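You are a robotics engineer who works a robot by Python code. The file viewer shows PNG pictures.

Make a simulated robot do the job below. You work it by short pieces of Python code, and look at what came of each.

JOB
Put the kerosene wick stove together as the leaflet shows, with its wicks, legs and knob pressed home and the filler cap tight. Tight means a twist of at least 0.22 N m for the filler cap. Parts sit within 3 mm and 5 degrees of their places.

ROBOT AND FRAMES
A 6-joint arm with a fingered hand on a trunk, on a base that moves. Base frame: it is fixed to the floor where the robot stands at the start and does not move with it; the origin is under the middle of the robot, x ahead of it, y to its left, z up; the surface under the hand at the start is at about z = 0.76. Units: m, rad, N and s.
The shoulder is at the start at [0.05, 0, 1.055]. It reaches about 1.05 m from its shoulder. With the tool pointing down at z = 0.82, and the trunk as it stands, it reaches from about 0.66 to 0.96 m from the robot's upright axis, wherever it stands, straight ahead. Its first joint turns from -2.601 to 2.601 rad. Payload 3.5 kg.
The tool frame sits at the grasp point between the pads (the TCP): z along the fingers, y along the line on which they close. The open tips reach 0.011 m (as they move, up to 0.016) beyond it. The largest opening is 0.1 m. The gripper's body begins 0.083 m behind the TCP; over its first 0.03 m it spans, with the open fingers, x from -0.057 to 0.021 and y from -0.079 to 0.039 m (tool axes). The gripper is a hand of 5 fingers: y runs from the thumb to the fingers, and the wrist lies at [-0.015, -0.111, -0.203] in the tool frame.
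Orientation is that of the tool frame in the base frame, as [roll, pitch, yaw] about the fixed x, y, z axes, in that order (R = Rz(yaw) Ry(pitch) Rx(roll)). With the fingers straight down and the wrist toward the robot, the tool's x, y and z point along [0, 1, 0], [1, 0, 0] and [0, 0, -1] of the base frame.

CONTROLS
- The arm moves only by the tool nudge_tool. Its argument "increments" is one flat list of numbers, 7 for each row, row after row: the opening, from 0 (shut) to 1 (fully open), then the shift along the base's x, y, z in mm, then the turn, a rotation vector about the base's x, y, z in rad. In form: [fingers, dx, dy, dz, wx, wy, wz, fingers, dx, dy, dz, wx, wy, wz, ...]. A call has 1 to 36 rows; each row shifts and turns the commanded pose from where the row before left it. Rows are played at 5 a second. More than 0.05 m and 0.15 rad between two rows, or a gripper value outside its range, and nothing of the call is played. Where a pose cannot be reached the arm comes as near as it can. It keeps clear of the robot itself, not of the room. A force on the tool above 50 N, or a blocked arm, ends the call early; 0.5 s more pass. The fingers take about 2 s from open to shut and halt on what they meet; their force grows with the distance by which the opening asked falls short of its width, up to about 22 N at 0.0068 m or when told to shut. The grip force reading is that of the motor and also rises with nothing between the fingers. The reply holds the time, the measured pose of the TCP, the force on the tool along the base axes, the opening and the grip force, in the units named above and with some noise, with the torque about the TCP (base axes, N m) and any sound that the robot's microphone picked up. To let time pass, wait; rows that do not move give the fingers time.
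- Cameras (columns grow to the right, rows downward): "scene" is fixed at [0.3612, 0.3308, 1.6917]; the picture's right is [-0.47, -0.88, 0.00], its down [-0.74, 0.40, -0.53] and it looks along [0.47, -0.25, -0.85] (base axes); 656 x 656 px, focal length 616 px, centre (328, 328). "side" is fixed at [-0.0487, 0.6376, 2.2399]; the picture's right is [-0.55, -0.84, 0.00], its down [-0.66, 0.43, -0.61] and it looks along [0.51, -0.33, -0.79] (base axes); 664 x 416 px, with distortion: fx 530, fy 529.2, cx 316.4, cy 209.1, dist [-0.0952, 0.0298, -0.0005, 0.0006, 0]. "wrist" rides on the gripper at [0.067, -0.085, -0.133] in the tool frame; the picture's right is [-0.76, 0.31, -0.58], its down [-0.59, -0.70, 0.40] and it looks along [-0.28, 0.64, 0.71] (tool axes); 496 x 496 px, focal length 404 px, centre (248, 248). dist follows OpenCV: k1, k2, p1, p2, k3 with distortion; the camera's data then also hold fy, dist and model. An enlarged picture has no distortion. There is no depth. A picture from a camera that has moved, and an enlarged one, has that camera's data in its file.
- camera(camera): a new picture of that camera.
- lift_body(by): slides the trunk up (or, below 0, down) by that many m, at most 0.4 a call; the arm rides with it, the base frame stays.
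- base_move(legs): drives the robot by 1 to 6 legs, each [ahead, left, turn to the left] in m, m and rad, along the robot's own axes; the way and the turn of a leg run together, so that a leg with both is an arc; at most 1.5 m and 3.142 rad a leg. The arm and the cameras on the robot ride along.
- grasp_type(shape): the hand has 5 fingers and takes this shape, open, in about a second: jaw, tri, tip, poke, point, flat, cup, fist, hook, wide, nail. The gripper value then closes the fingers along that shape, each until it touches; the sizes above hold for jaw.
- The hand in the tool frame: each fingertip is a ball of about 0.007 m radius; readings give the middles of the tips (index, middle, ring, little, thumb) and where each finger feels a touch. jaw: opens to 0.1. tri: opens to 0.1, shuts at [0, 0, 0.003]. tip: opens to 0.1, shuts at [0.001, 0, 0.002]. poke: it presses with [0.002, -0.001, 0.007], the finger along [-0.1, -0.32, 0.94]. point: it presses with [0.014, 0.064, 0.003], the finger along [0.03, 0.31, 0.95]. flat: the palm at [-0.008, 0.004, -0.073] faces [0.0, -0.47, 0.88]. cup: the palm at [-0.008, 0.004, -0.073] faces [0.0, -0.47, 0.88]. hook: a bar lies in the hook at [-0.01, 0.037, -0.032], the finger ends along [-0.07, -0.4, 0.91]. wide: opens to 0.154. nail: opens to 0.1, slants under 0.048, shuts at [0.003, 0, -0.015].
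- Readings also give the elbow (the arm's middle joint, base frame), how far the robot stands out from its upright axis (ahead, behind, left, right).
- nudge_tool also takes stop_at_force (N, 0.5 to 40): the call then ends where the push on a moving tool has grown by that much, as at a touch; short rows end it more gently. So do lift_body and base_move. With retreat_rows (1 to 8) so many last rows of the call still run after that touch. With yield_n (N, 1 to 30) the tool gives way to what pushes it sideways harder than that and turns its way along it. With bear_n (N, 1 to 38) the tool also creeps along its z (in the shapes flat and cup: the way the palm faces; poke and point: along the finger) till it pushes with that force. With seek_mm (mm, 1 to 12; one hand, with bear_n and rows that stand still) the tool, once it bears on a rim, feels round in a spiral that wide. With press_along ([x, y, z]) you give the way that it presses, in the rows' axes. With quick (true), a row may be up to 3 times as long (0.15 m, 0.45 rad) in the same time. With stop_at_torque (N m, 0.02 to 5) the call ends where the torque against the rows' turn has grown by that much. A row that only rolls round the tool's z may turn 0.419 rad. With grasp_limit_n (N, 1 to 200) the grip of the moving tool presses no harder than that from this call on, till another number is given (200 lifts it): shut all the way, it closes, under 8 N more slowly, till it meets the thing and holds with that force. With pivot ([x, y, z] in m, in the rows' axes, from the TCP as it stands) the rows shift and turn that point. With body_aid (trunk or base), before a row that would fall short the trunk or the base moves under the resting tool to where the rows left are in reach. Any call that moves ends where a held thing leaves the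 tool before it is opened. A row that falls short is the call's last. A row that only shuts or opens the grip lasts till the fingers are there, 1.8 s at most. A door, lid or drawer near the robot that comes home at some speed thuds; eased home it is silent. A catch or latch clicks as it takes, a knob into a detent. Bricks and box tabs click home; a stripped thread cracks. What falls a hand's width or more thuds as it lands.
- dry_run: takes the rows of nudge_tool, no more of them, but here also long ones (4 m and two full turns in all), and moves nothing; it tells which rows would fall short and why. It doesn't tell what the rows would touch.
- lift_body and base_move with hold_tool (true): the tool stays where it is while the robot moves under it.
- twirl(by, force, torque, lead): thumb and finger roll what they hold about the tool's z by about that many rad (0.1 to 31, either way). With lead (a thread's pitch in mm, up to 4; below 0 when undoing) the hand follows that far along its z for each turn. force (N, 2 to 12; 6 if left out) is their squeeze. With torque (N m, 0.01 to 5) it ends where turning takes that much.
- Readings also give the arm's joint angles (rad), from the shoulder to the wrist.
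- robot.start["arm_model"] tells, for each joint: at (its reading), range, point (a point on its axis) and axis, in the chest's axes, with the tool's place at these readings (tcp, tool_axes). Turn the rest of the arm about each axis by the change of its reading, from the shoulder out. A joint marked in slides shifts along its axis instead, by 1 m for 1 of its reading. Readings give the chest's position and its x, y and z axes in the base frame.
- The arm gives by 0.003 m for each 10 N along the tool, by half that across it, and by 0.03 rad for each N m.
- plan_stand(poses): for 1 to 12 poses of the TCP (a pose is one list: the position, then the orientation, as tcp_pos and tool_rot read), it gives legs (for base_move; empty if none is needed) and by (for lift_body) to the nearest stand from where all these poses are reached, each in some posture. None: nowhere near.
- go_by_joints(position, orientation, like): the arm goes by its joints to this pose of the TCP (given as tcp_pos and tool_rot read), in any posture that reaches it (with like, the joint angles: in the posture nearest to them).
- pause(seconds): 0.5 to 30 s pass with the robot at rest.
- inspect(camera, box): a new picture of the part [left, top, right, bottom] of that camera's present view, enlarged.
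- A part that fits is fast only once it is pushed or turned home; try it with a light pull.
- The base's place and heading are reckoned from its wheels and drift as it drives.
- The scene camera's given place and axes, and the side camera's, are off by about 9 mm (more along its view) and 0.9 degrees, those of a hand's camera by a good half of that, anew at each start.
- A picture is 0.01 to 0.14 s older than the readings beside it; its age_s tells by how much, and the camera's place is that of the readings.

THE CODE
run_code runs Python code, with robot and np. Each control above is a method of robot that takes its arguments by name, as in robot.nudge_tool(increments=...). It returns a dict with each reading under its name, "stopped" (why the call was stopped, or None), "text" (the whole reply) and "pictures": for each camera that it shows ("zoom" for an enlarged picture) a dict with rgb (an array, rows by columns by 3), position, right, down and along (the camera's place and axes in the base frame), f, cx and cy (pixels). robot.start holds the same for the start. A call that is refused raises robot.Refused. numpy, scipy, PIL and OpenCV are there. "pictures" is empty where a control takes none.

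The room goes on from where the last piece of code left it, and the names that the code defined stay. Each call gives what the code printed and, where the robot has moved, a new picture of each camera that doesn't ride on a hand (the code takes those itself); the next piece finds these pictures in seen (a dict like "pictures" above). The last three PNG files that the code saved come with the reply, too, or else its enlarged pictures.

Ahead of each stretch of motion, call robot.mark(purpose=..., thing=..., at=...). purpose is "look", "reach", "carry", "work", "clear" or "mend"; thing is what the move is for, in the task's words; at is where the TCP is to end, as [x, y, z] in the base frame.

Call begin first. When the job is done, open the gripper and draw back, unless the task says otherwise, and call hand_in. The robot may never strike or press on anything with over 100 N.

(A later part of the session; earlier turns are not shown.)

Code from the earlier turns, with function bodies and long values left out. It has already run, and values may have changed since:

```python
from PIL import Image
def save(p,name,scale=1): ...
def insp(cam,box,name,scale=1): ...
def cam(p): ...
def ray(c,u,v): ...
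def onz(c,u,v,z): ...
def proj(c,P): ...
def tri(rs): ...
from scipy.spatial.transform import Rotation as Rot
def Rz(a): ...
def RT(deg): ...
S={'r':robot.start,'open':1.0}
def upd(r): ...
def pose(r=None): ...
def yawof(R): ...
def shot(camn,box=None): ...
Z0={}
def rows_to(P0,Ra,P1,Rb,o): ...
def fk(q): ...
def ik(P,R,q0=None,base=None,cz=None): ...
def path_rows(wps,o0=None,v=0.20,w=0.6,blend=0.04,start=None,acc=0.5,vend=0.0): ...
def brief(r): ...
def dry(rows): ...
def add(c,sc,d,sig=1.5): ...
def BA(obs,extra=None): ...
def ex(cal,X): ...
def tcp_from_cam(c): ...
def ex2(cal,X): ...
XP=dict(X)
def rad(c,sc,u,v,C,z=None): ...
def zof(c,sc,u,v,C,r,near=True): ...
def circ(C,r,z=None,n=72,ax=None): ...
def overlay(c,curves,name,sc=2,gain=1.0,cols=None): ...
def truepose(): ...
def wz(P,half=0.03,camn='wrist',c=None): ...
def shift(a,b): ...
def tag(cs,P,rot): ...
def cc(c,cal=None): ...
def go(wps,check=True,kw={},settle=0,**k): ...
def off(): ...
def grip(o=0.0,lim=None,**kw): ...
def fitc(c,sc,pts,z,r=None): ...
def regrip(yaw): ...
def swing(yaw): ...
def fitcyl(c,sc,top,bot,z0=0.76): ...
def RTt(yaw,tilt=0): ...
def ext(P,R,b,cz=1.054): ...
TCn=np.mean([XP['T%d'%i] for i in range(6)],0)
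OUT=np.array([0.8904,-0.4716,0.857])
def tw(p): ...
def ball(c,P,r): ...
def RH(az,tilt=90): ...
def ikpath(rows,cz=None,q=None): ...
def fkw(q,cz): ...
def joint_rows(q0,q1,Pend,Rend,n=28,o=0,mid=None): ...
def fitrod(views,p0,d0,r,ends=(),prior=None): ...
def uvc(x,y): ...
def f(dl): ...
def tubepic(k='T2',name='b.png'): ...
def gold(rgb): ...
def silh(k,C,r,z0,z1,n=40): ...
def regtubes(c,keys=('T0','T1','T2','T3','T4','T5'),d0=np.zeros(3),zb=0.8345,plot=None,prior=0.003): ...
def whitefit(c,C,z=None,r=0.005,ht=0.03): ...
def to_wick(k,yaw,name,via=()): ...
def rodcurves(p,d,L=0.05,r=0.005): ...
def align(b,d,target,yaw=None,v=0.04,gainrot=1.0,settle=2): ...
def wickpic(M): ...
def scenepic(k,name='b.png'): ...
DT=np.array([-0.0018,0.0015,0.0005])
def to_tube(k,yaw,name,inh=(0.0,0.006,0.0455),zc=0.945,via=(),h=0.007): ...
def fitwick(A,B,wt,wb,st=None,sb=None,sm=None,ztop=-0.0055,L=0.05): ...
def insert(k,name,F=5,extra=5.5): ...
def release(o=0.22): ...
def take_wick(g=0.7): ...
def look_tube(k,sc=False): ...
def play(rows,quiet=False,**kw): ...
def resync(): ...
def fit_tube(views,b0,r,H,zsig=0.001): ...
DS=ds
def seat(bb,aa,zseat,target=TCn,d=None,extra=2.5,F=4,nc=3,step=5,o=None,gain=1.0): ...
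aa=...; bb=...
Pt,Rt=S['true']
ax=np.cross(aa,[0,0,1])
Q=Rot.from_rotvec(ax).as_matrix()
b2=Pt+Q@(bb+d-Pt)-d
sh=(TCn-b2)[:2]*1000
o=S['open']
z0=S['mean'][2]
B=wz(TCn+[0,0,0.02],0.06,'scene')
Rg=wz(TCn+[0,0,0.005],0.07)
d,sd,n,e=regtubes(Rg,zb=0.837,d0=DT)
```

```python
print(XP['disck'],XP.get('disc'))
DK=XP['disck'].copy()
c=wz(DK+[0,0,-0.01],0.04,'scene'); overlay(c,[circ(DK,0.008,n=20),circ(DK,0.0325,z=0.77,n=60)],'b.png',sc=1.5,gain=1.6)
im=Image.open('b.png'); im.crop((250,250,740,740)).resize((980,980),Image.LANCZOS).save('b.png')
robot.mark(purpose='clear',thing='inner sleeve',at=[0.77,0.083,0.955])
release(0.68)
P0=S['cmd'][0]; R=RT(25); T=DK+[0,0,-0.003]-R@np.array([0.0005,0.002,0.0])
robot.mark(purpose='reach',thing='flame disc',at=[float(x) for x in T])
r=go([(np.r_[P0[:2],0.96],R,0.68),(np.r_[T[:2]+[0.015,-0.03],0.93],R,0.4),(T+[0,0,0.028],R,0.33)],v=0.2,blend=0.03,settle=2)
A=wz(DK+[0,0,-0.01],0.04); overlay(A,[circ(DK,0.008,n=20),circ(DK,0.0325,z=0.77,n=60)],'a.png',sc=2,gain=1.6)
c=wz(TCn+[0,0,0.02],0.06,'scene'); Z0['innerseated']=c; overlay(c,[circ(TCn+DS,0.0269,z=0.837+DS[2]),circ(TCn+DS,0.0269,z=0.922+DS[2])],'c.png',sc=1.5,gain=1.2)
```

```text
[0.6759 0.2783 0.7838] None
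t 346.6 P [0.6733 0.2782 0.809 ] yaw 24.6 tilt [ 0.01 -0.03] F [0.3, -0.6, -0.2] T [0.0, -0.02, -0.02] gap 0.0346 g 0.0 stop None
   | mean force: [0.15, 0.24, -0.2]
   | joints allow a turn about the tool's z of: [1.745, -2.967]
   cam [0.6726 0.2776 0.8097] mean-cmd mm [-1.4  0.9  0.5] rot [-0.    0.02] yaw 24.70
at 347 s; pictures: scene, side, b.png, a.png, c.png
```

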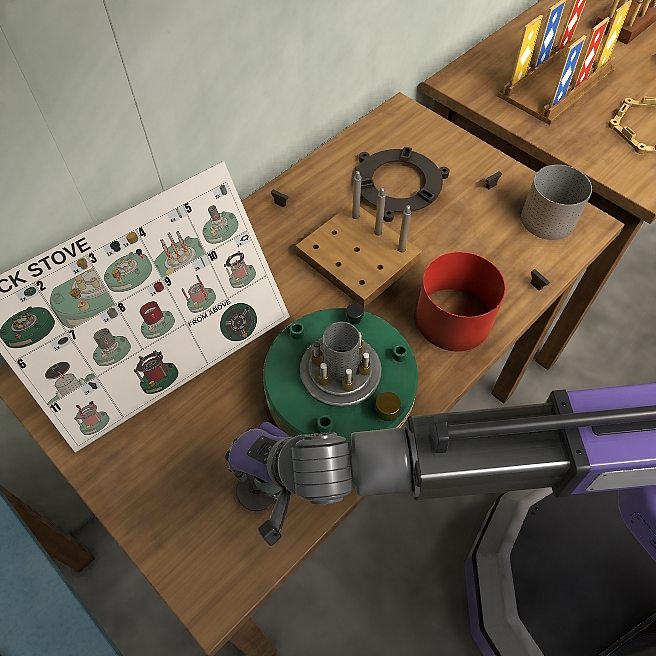

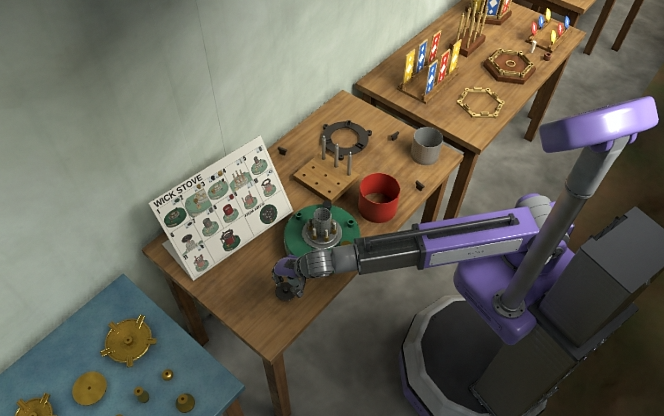

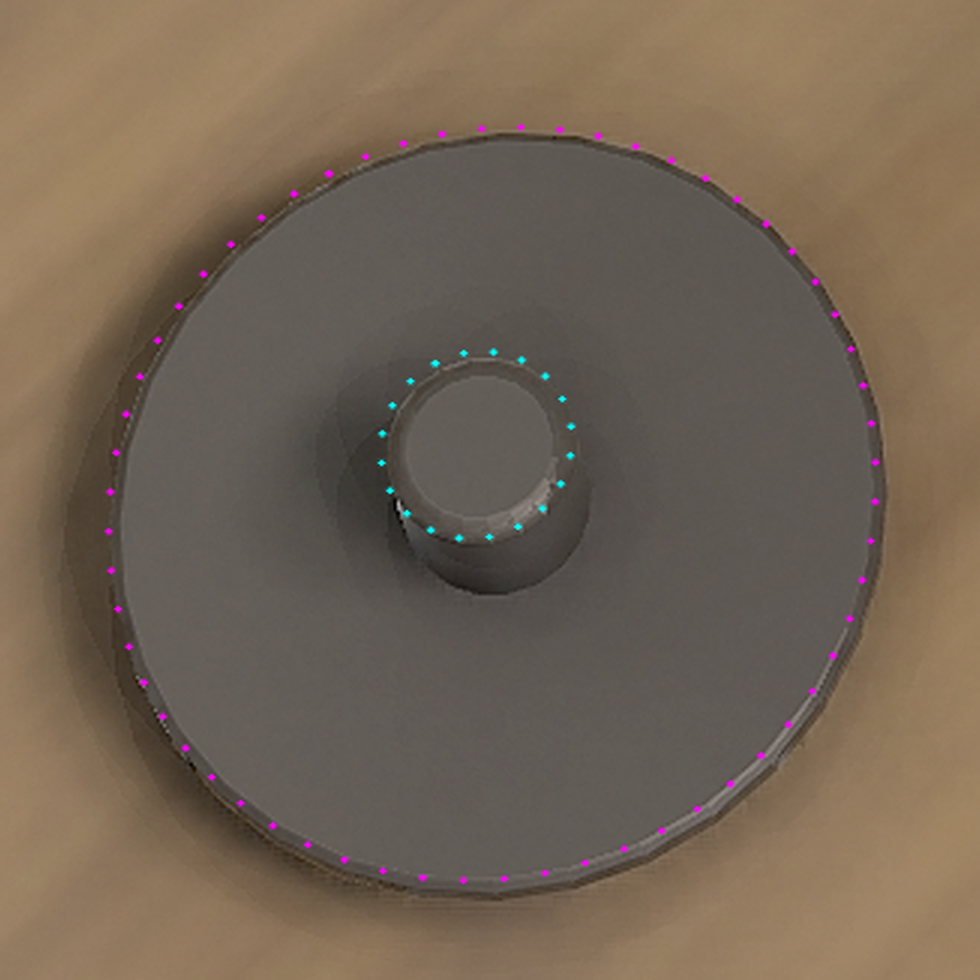

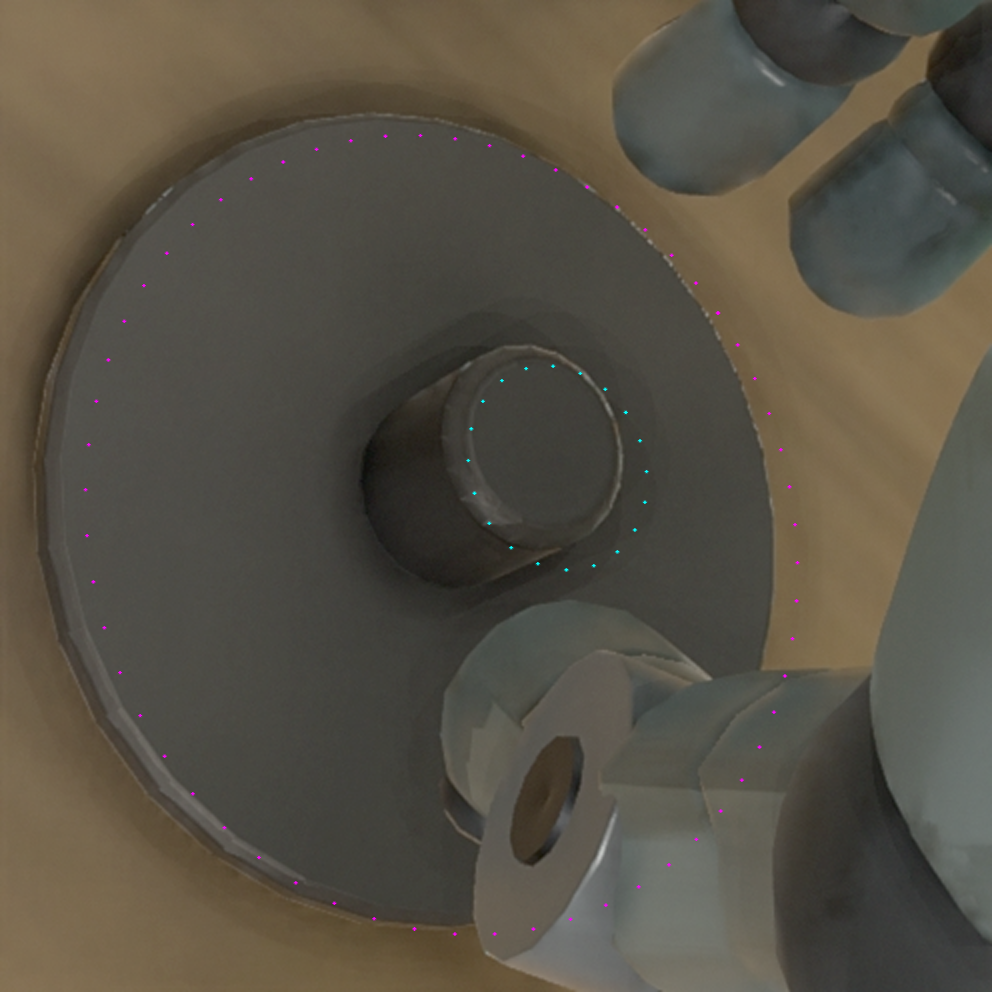

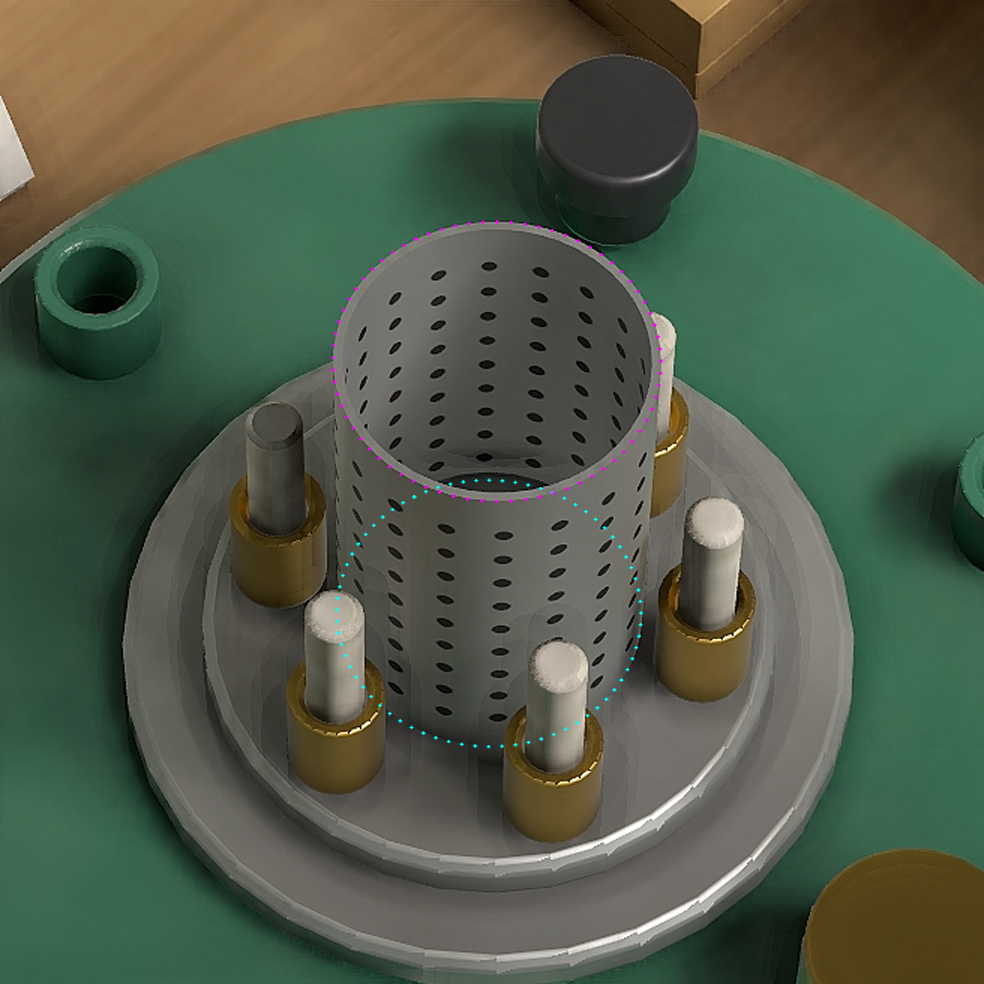

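```python
k=cc(A)
pl=[(390,114),(36,480),(775,540),(450,927),(125,235),(150,793),(650,235),(742,385),(265,882)]
for z in (0.766,0.768,0.770): print(z,fitc(A,2,pl,z))
top=[(530,360),(469,430),(617,460),(552,524),(490,492),(590,388)]
for z in (0.782,0.784,0.786): print(z,fitc(A,2,top,z))
base=[(362,480),(380,545),(455,588),(415,576),(372,440)]
for z in (0.768,0.770,0.772): print(z,fitc(A,2,base,z,r=0.008))
print(S['true'][0],S['mean'],S['cmd'][0])
```

```text
0.766 (array([0.6766, 0.2805, 0.766 ]), np.float64(0.03392020020075954), np.float64(0.00029116144585469156))
0.768 (array([0.6754, 0.2807, 0.768 ]), np.float64(0.0335321544483372), np.float64(0.00028783057025525555))
0.77 (array([0.6742, 0.2809, 0.77  ]), np.float64(0.03314410869591968), np.float64(0.0002844996946549522))
0.782 (array([0.6772, 0.2804, 0.782 ]), np.float64(0.006599122903423992), np.float64(0.00012526435991022395))
0.784 (array([0.6759, 0.2806, 0.784 ]), np.float64(0.006516024013501709), np.float64(0.0001236869791703156))
0.786 (array([0.6745, 0.2808, 0.786 ]), np.float64(0.006432925123579362), np.float64(0.0001221095984317794))
0.768 (array([0.6763, 0.2804, 0.768 ]), 0.008, np.float64(9.11802288008929e-05))
0.77 (array([0.6752, 0.2806, 0.77  ]), 0.008, np.float64(0.0001146428548234029))
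0.772 (array([0.6741, 0.2808, 0.772 ]), 0.008, np.float64(0.00013777852776640682))
[0.6726 0.2776 0.8097] [0.6729 0.2779 0.8093] [0.6739 0.2773 0.8089]
at 347 s; pictures: none, as the robot has not moved
```

```python
DK=np.array([0.6758,0.2806,0.784]); Pt,Rt=S['true']; T=np.r_[DK[:2],0.7813]-R@np.array([0.0005,0.0015,0]); dl=T-Pt; print(dl*1000)
go([(S['cmd'][0]+dl*[1,1,0.5],R,0.3),(S['cmd'][0]+dl,R,0.3)],v=0.06,blend=0.008)
r=play([[0,0,0,0,0,0,0]]*4,grasp_limit_n=9); print(r['fingertips'][0],r['fingertips'][1],r['fingertips'][4])
Pt,Rt=S['true']; print('knob in tool',Rt.T@(DK-Pt))
A=wz(DK+[0,0,-0.01],0.04); overlay(A,[circ(DK,0.0065,n=20),circ(DK,0.0333,z=0.768,n=60)],'a.png',sc=2,gain=1.6)
```

```text
[  2.0898   1.9162 -28.3622]
t 347.6 P [0.6761 0.2797 0.782 ] yaw 24.7 tilt [ 0.11 -0.24] F [1.2, 0.7, 8.8] T [-0.01, -0.05, -0.03] gap 0.0288 g 0.1 stop None
   | touch: [-, [-0.0116, 0.0222, 0.0124], -, -, [0.0046, -0.0215, 0.011]]
   | joints allow a turn about the tool's z of: [1.745, -2.967]
   cam [0.6755 0.2797 0.7819] mean-cmd mm [-0.2  0.5  1.4] rot [ 0.04 -0.12] yaw 24.70
t 349.0 P [0.6747 0.2802 0.7836] yaw 24.8 tilt [0.12 0.15] F [-3.2, -1.3, 12.2] T [-0.04, 0.2, 0.01] gap 0.0108 g 0.1 stop None
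   | mean force: [-1.05, -0.55, 9.28]
   | touch: [-, [-0.007, 0.0075, 0.0072], -, -, [0.0045, -0.0173, 0.0116]]
   | joints allow a turn about the tool's z of: [1.745, -2.967]
   cam [0.6756 0.2793 0.7826] mean-cmd mm [-0.8  0.6  2.5] rot [0.01 0.19] yaw 24.71
[0.0088, 0.0158, 0.0043] [-0.0089, 0.01, 0.0044] [-0.0004, -0.0147, 0.003]
knob in tool [ 0.0011  0.0007 -0.0014]
at 349 s; pictures: scene, side, a.png
```

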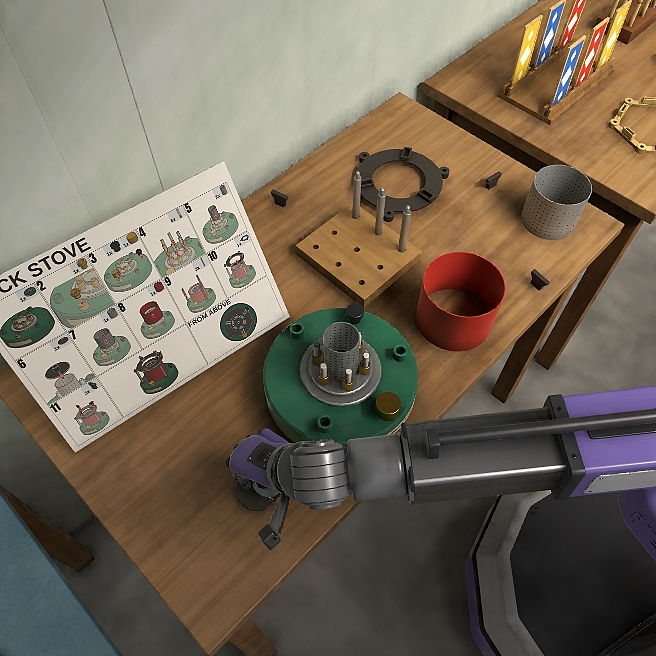

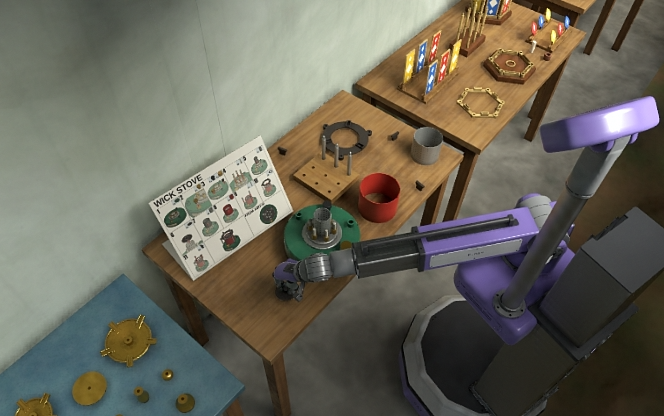

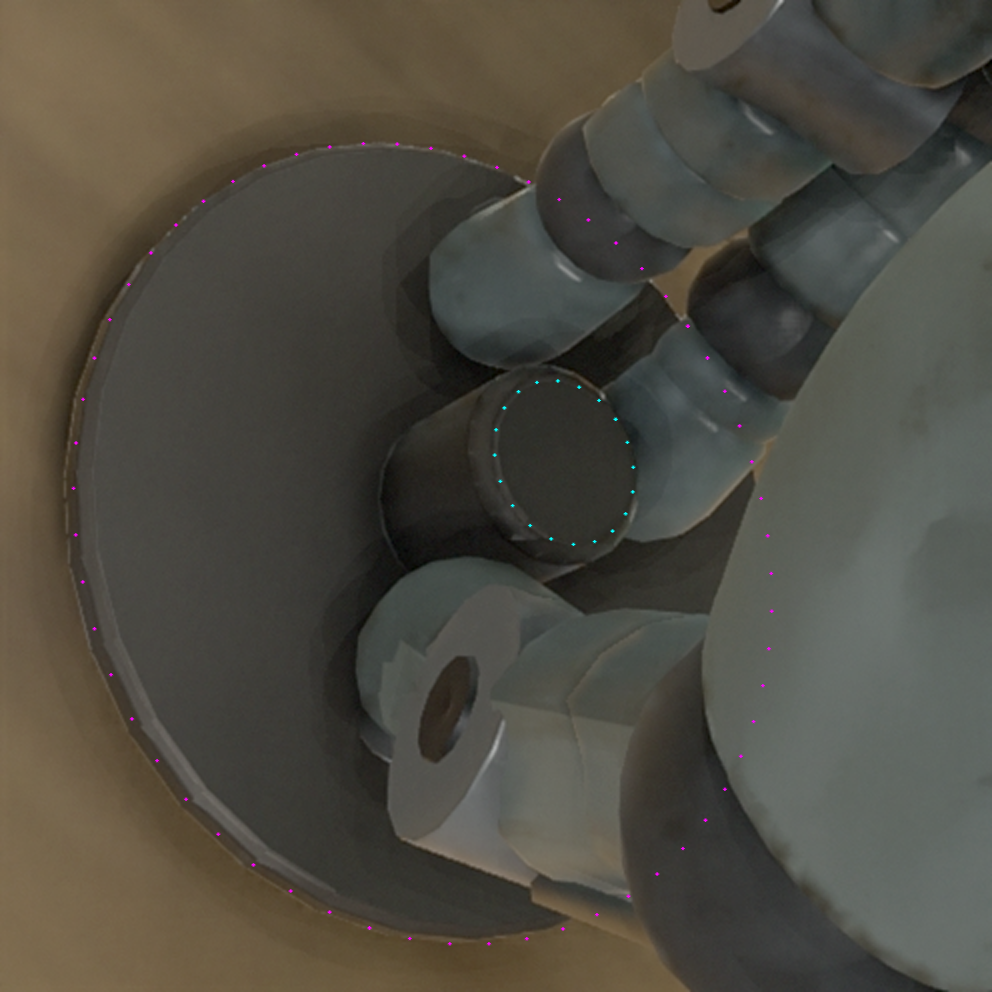

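```python
r=play([[0,0,0,1.7,0,0,0],[0,0,0,1.6,0,0,0]]+[[0,0,0,0,0,0,0]]*4); print(r['fingertips'][0],r['fingertips'][1],r['fingertips'][4])
A=wz(DK+[0,0,-0.01],0.04); overlay(A,[circ(DK,0.0065,n=20),circ(DK,0.0333,z=0.768,n=60)],'a.png',sc=2,gain=1.6)
```

```text
t 350.6 P [0.6751 0.28   0.7836] yaw 24.8 tilt [ 0.07 -0.01] F [0.8, 0.4, -0.4] T [0.01, 0.0, 0.04] gap 0.0076 g 6.6 stop None
   | mean force: [-0.1, 0.19, -0.11]
   | touch: [[0.0058, 0.01, 0.0039], [-0.0041, 0.006, 0.0047], -, -, [0.0015, -0.0054, 0.0036]]
   | joints allow a turn about the tool's z of: [1.745, -2.967]
   cam [0.6761 0.2787 0.7832] mean-cmd mm [-0.4  0.1 -0.5] rot [-0.02 -0.01] yaw 24.64
[0.0097, 0.0139, 0.0038] [-0.0088, 0.0087, 0.0045] [0.0005, -0.0105, 0.0031]
at 351 s; pictures: scene, side, a.png
```

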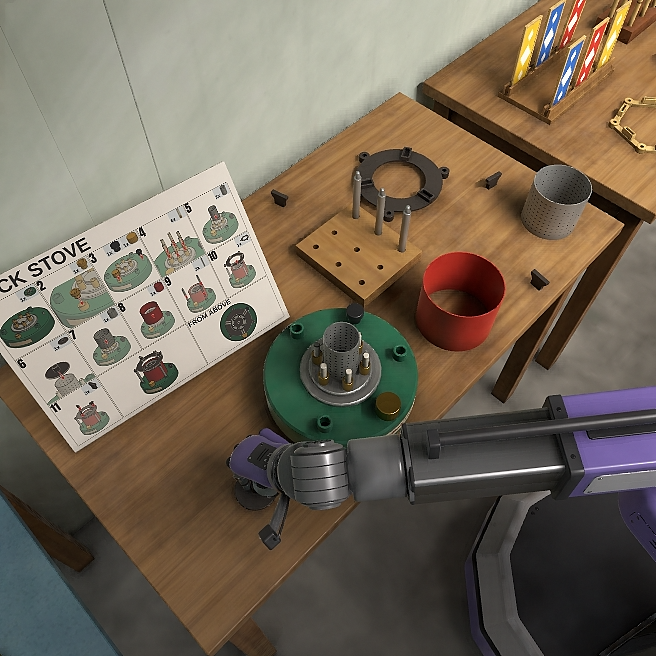

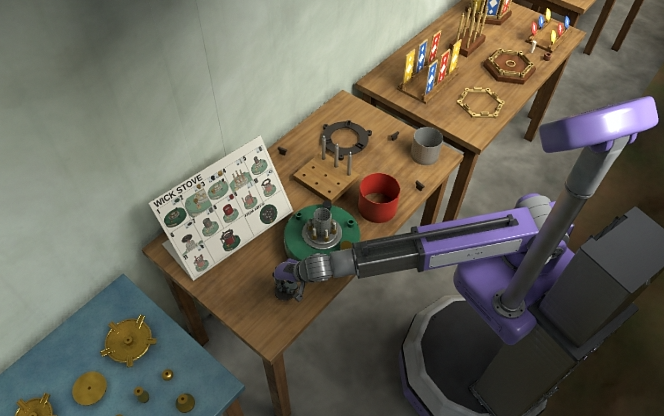

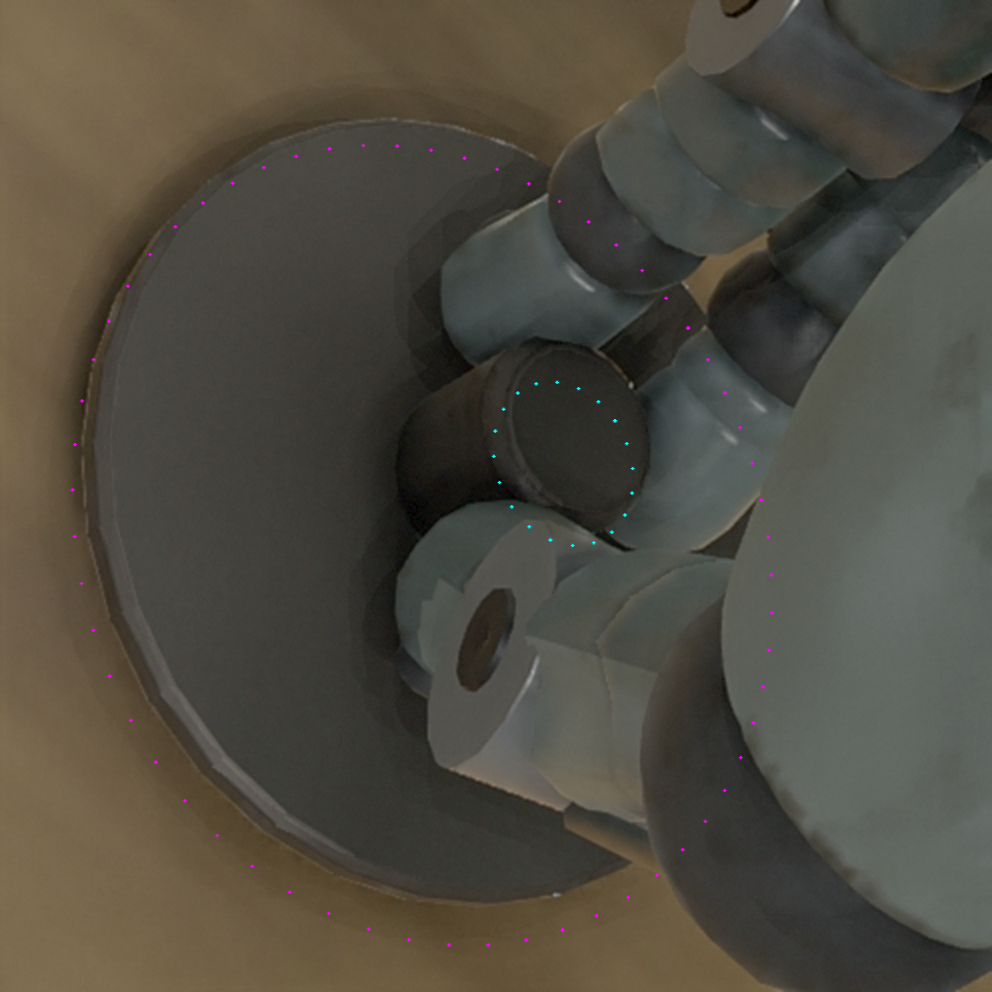

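```python
P0=S['cmd'][0]; R=RT(22); inh=np.array([0.001,0.003,0.0235]); T=np.r_[(TCn+DT)[:2],0.922+0.006]-R@inh
robot.mark(purpose='carry',thing='flame disc',at=[float(T[0]),float(T[1]),0.938])
r=go([(np.r_[P0[:2],0.85],None,None),((0.71,0.21,0.97),None,None),(np.r_[T[:2],0.98],R,None),(T,R,None)],v=0.16,blend=0.04,settle=2); print(r['fingertips'][0],r['fingertips'][1],r['fingertips'][4])
Rg=wz(TCn+[0,0,0.03],0.075); d,sd,n,e=regtubes(Rg,zb=0.837,d0=DT); print('reg',d,sd,n,e); S['d']=d
Pt,Rt=S['true']; b=Pt+Rt@np.array([0.001,0.003,0.0135])
overlay(Rg,[circ(b,0.0333,n=60),circ(TCn+d,0.0269,z=0.922+d[2])],'a.png',sc=2,gain=1.5)
B=wz(TCn+[0,0,0.06],0.06,'scene'); overlay(B,[circ(b-d+DS,0.0333,n=60),circ(TCn+DS,0.0269,z=0.922+DS[2])],'b.png',sc=1.5,gain=1.5)
```

```text
t 354.1 P [0.7648 0.0809 0.9505] yaw 21.9 tilt [ 0.16 -0.1 ] F [0.4, 0.6, -0.2] T [-0.02, -0.04, -0.01] gap 0.0053 g 8.8 stop None
   | mean force: [0.04, 0.19, -0.65]
   | touch: [[0.0067, 0.0081, 0.003], [-0.004, 0.0062, 0.0031], -, -, [0.0023, -0.006, 0.0028]]
   | joints allow a turn about the tool's z of: [1.571, -1.396]
   cam [0.7656 0.0797 0.9534] mean-cmd mm [0.6 0.  0.4] rot [ 0.19 -0.26] yaw 21.98
[0.0092, 0.0124, 0.0029] [-0.009, 0.0075, 0.003] [0.0005, -0.0105, 0.0031]
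reg [-0.0005  0.0018  0.0007] [0.0001 0.0001 0.0004] 147 0.7337190019532961
at 354 s; pictures: scene, side, a.png, b.png
```

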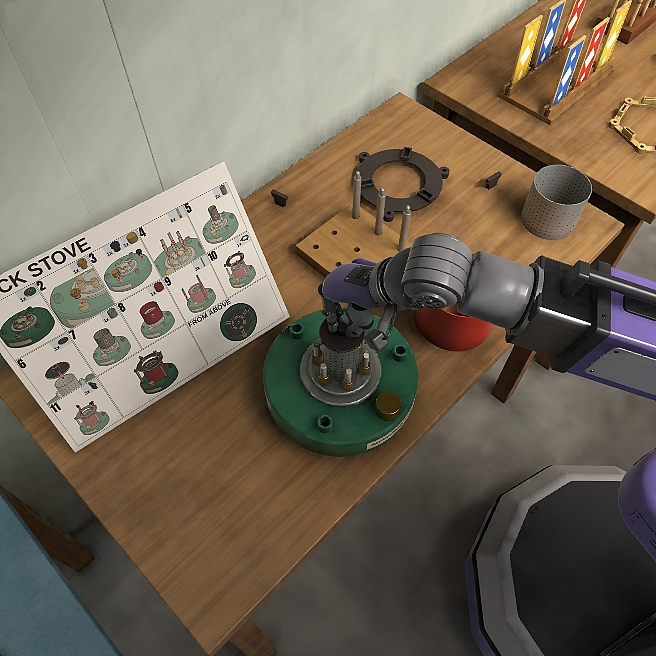

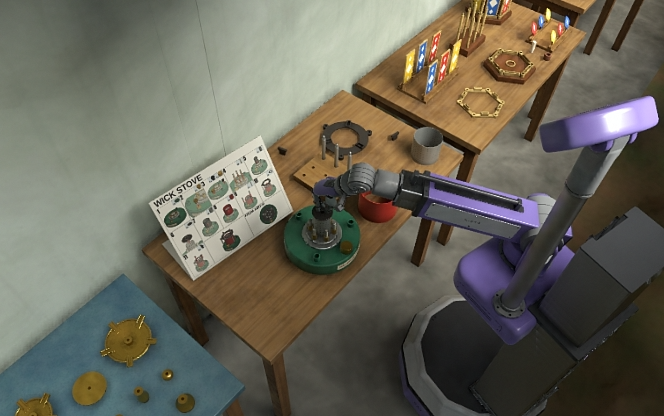

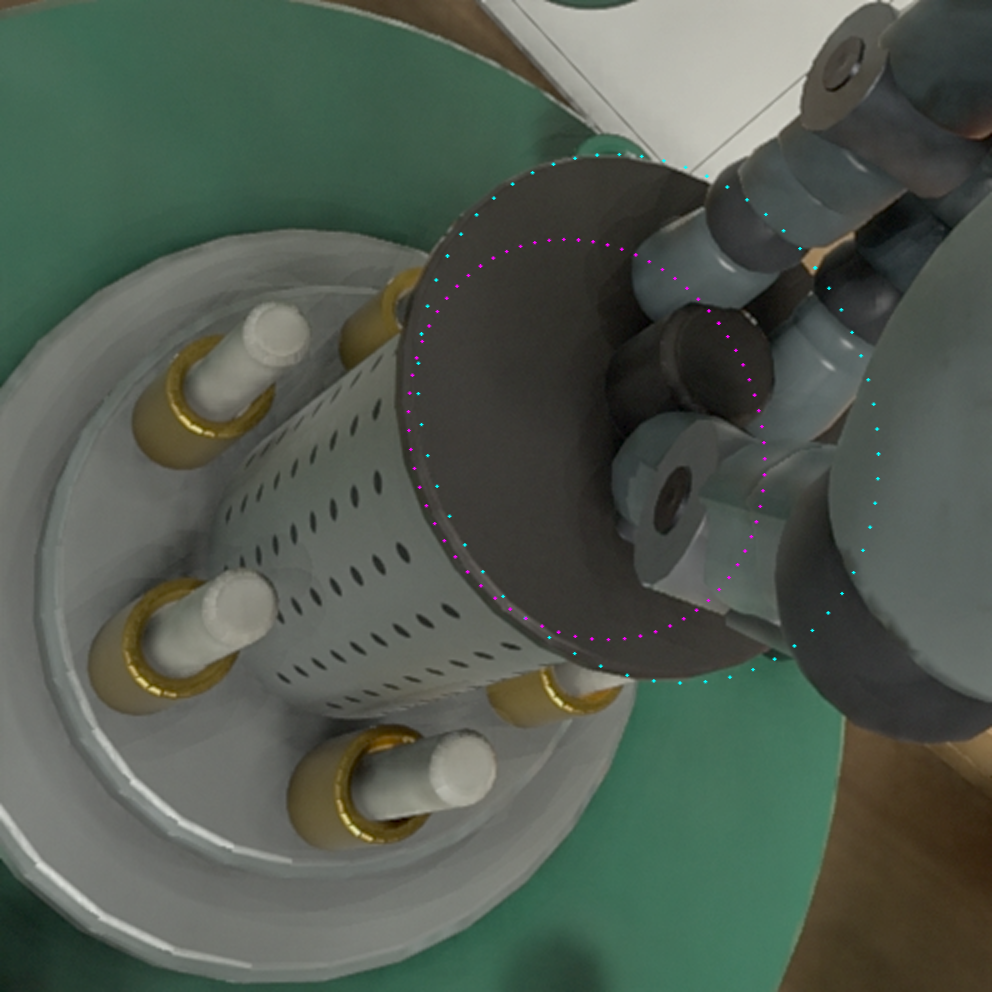

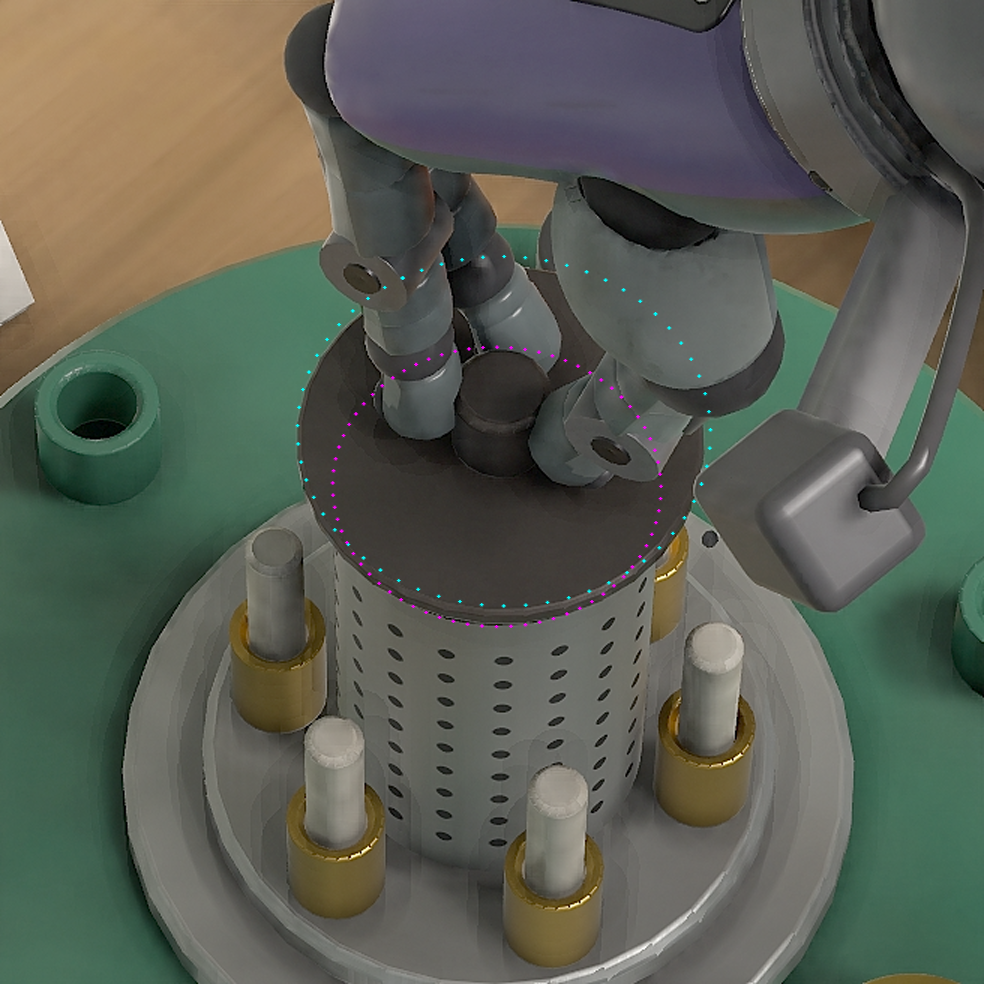

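```python
bb,aa=fit_tube([(Rg,2,d,[(610,155),(700,178),(808,275),(760,655),(660,679),(530,175)],[(396,400),(405,315),(420,505),(470,585),(540,640),(440,245)]),
 (B,1.5,DS,[(360,315),(305,380),(555,272),(703,440)],[(298,440),(320,530),(400,598),(490,619),(600,598),(675,540)])],np.r_[TCn[:2],S['mean'][2]-0.0003-0.0158],0.033,0.0025,zsig=0.0012)
overlay(Rg,[circ(bb+d,0.033,n=60,ax=aa),circ(bb+d+aa*0.0178,0.0065,n=20,ax=aa)],'a.png',sc=2,gain=1.5)
overlay(B,[circ(bb+DS,0.033,n=60,ax=aa),circ(bb+DS+aa*0.0178,0.0065,n=20,ax=aa)],'b.png',sc=1.5,gain=1.5)
```

```text
bottom [0.7678 0.081  0.9359] off centre mm [-0.9751  0.1995] lean of top deg [0.14 0.56] rms 0.69 sd [0.0004 0.0002 0.0007 0.0121 0.0155]
at 354 s; pictures: a.png, b.png
```

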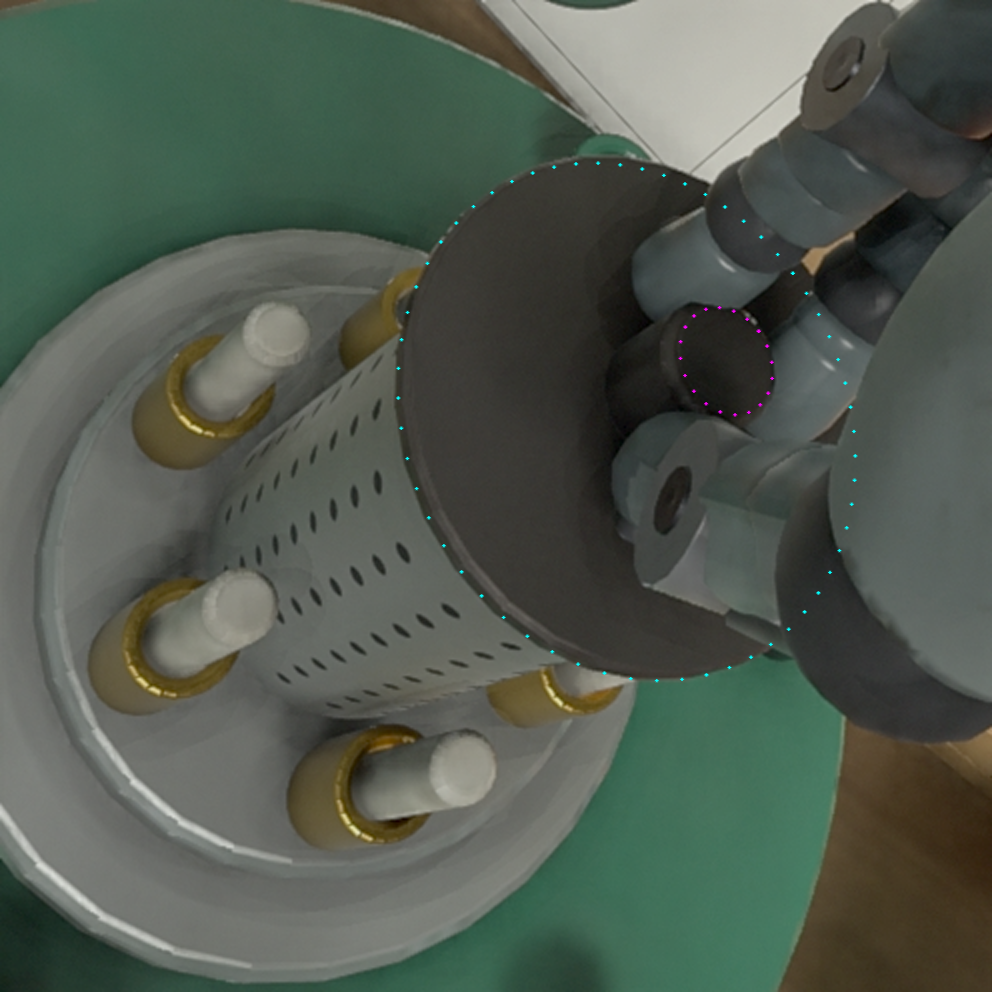

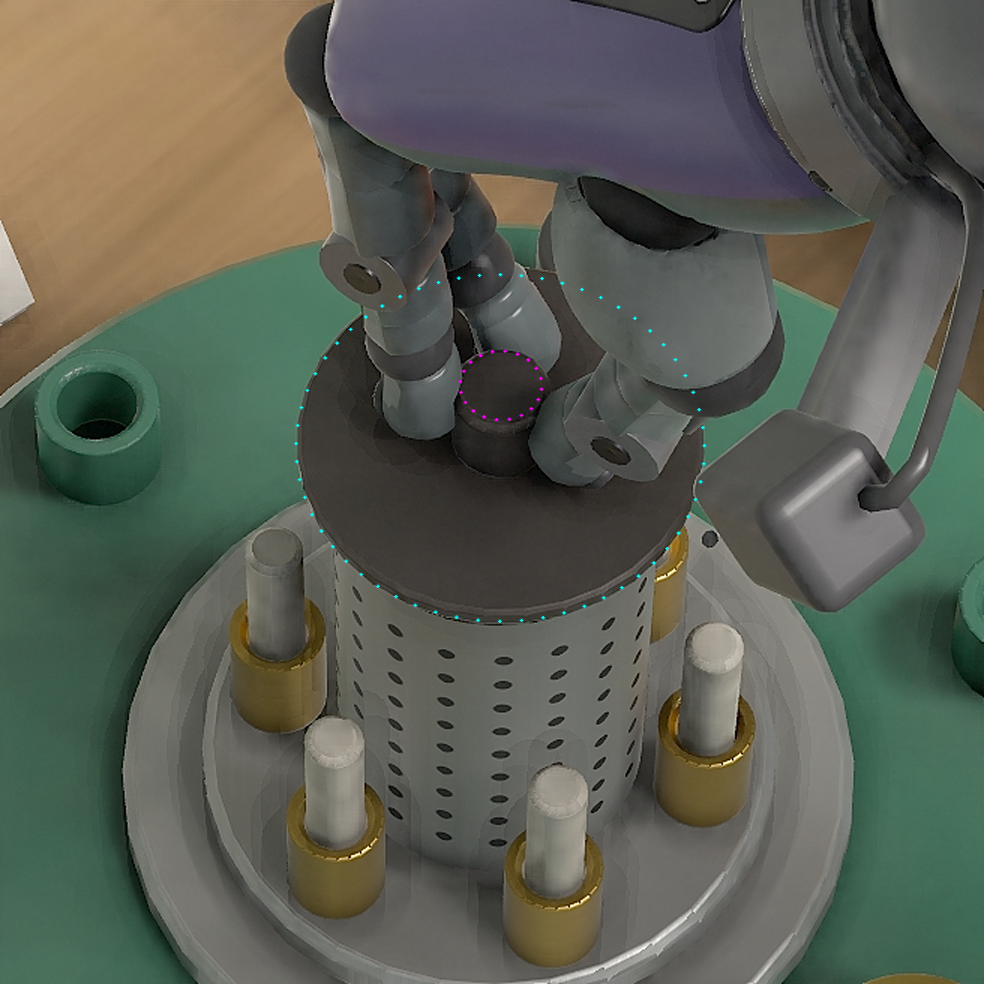

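```python
z0=S['mean'][2]
r=play([[0,0.8,-0.2,-2.5,0,0,0]]+[[0,0,0,-2,0,0,0]]*7,stop_at_force=3); print('down',(z0-S['mean'][2])*1000)
Rg=wz(TCn+[0,0,0.03],0.075); d,sd,n,e=regtubes(Rg,zb=0.837,d0=DT); print('reg',d,sd,n,e); S['d']=d
B=wz(TCn+[0,0,0.06],0.06,'scene'); b=np.r_[TCn[:2],0.922]
overlay(Rg,[circ(b+d,0.033,n=60),circ(b+d+[0,0,0.0178],0.0065,n=20)],'a.png',sc=2,gain=1.5)
overlay(B,[circ(b+DS,0.033,n=60),circ(b+DS+[0,0,0.0178],0.0065,n=20)],'b.png',sc=1.5,gain=1.5)
```

```text
t 356.5 P [0.7649 0.0798 0.9378] yaw 21.9 tilt [ 0.16 -0.1 ] F [-0.1, 0.0, 0.7] T [0.02, 0.04, -0.04] gap 0.0052 g 9.0 stop stopped in row 8: the force on the tool changed by as much as was asked; the commanded pose now lies on the row's line, as far along as the tool got
   | touch: [[0.0068, 0.0092, 0.0029], [-0.0042, 0.0059, 0.0034], -, -, [0.0025, -0.0069, 0.0035]]
   | joints allow a turn about the tool's z of: [1.571, -1.396]
   | stopped in row 8: the force on the tool changed by as much as was asked; the commanded pose now lies on the row's line, as far along as the tool got
   cam [0.7639 0.0805 0.937 ] mean-cmd mm [-1.2  0.1  2.2] rot [ 0.18 -0.08] yaw 21.96
down 14.558736783548909
reg [-0.002   0.0024 -0.0004] [0.0001 0.0001 0.0004] 138 0.6530840925756642
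at 356 s; pictures: scene, side, a.png, b.png
```

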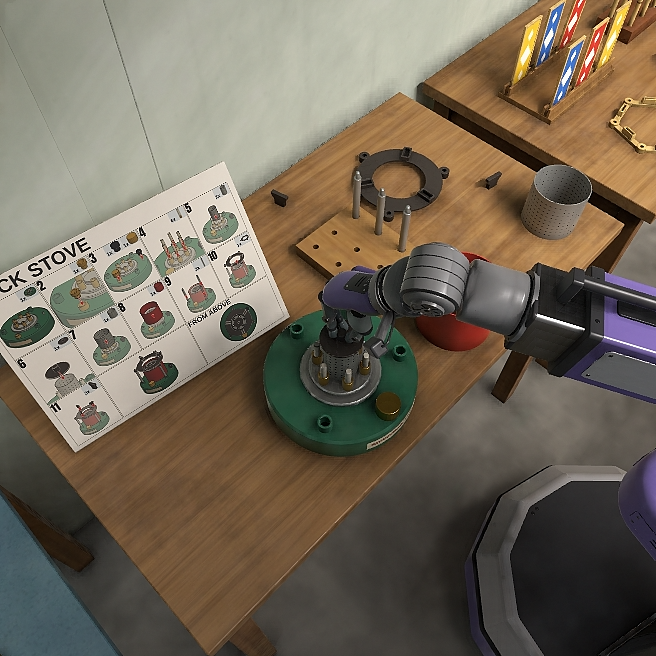

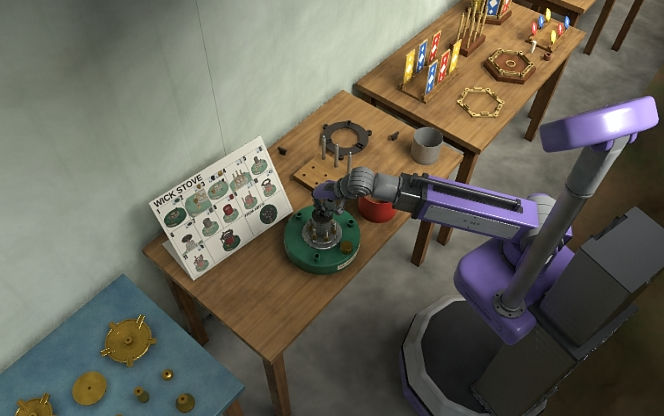

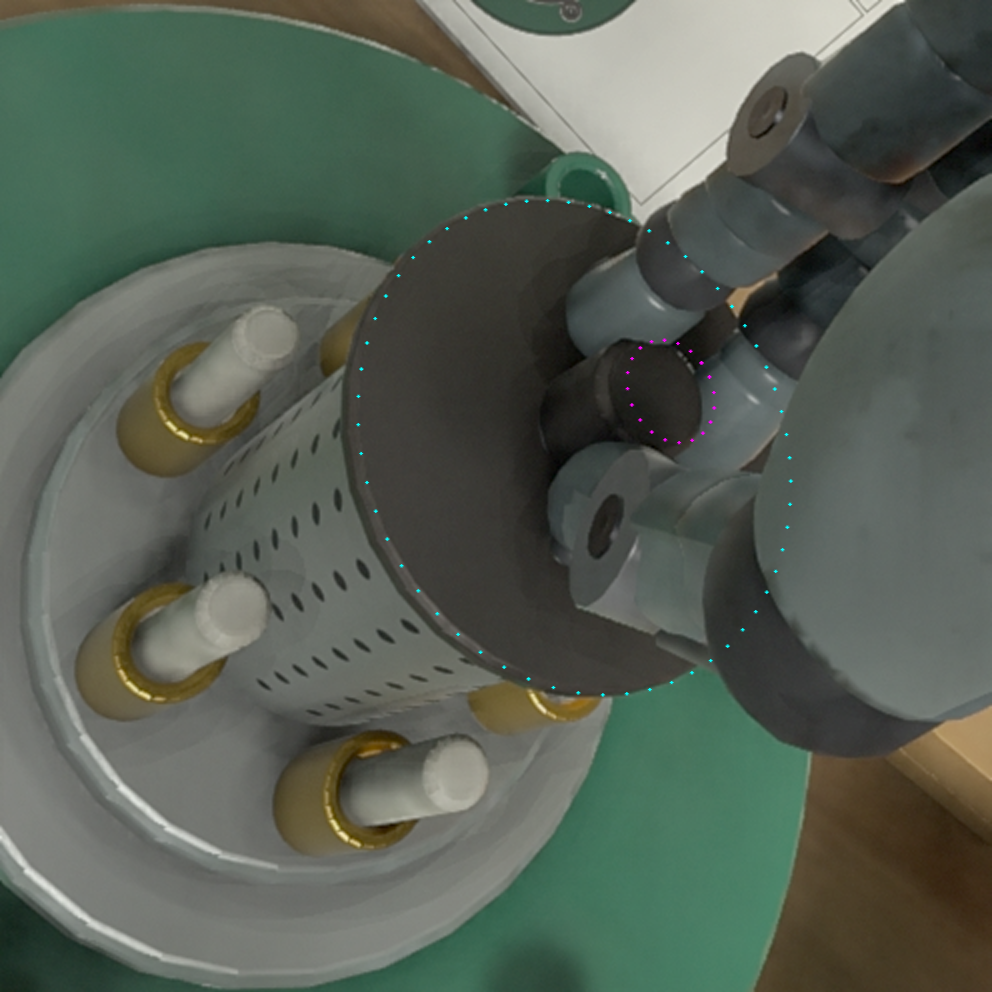

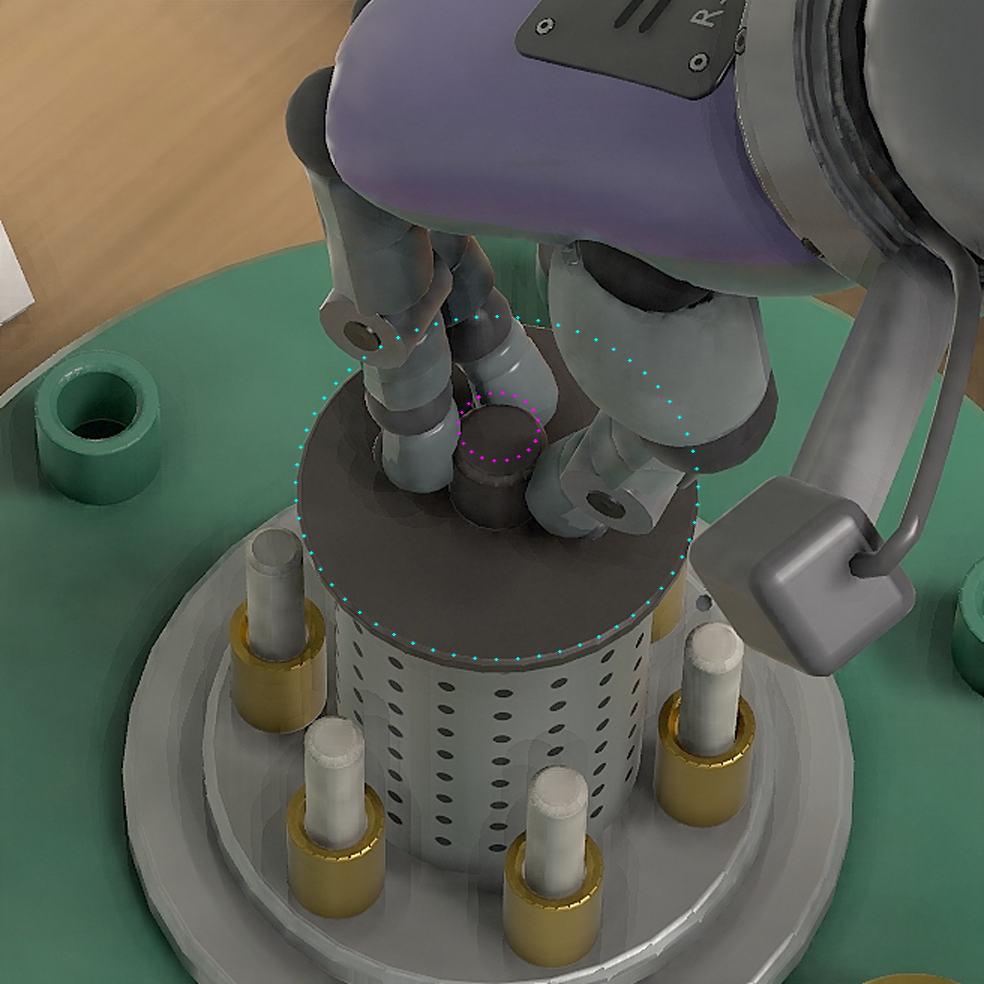

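```python
r=play([[0,1.5,-0.7,0,0,0,0],[0,0,0,0,0,0,0]])
B=wz(TCn+[0,0,0.06],0.06,'scene'); b=np.r_[TCn[:2],0.922]
overlay(B,[circ(b+DS,0.033,n=60),circ(b+DS+[0,0,0.0178],0.0065,n=20),circ(TCn+DS,0.0269,z=0.837+DS[2])],'b.png',sc=1.5,gain=1.5)
c=wz(OUT+[0,0,-0.04],0.08,'scene'); overlay(c,[circ(OUT,0.0536),circ(OUT,0.0536,z=0.76)],'a.png',sc=1.5,gain=1.2)
```

```text
t 357.0 P [0.7663 0.078  0.9367] yaw 21.9 tilt [ 0.16 -0.1 ] F [0.3, 0.1, -0.9] T [-0.03, 0.0, -0.01] gap 0.0049 g 9.1 stop None
   | touch: [[0.008, 0.0091, 0.0026], [-0.0038, 0.0066, 0.0026], -, -, [0.0024, -0.0067, 0.0036]]
   | joints allow a turn about the tool's z of: [1.571, -1.396]
   cam [0.766  0.0784 0.9367] mean-cmd mm [ 0.2 -1.3 -0.7] rot [ 0.1  -0.09] yaw 22.07
at 357 s; pictures: scene, side, b.png, a.png
```

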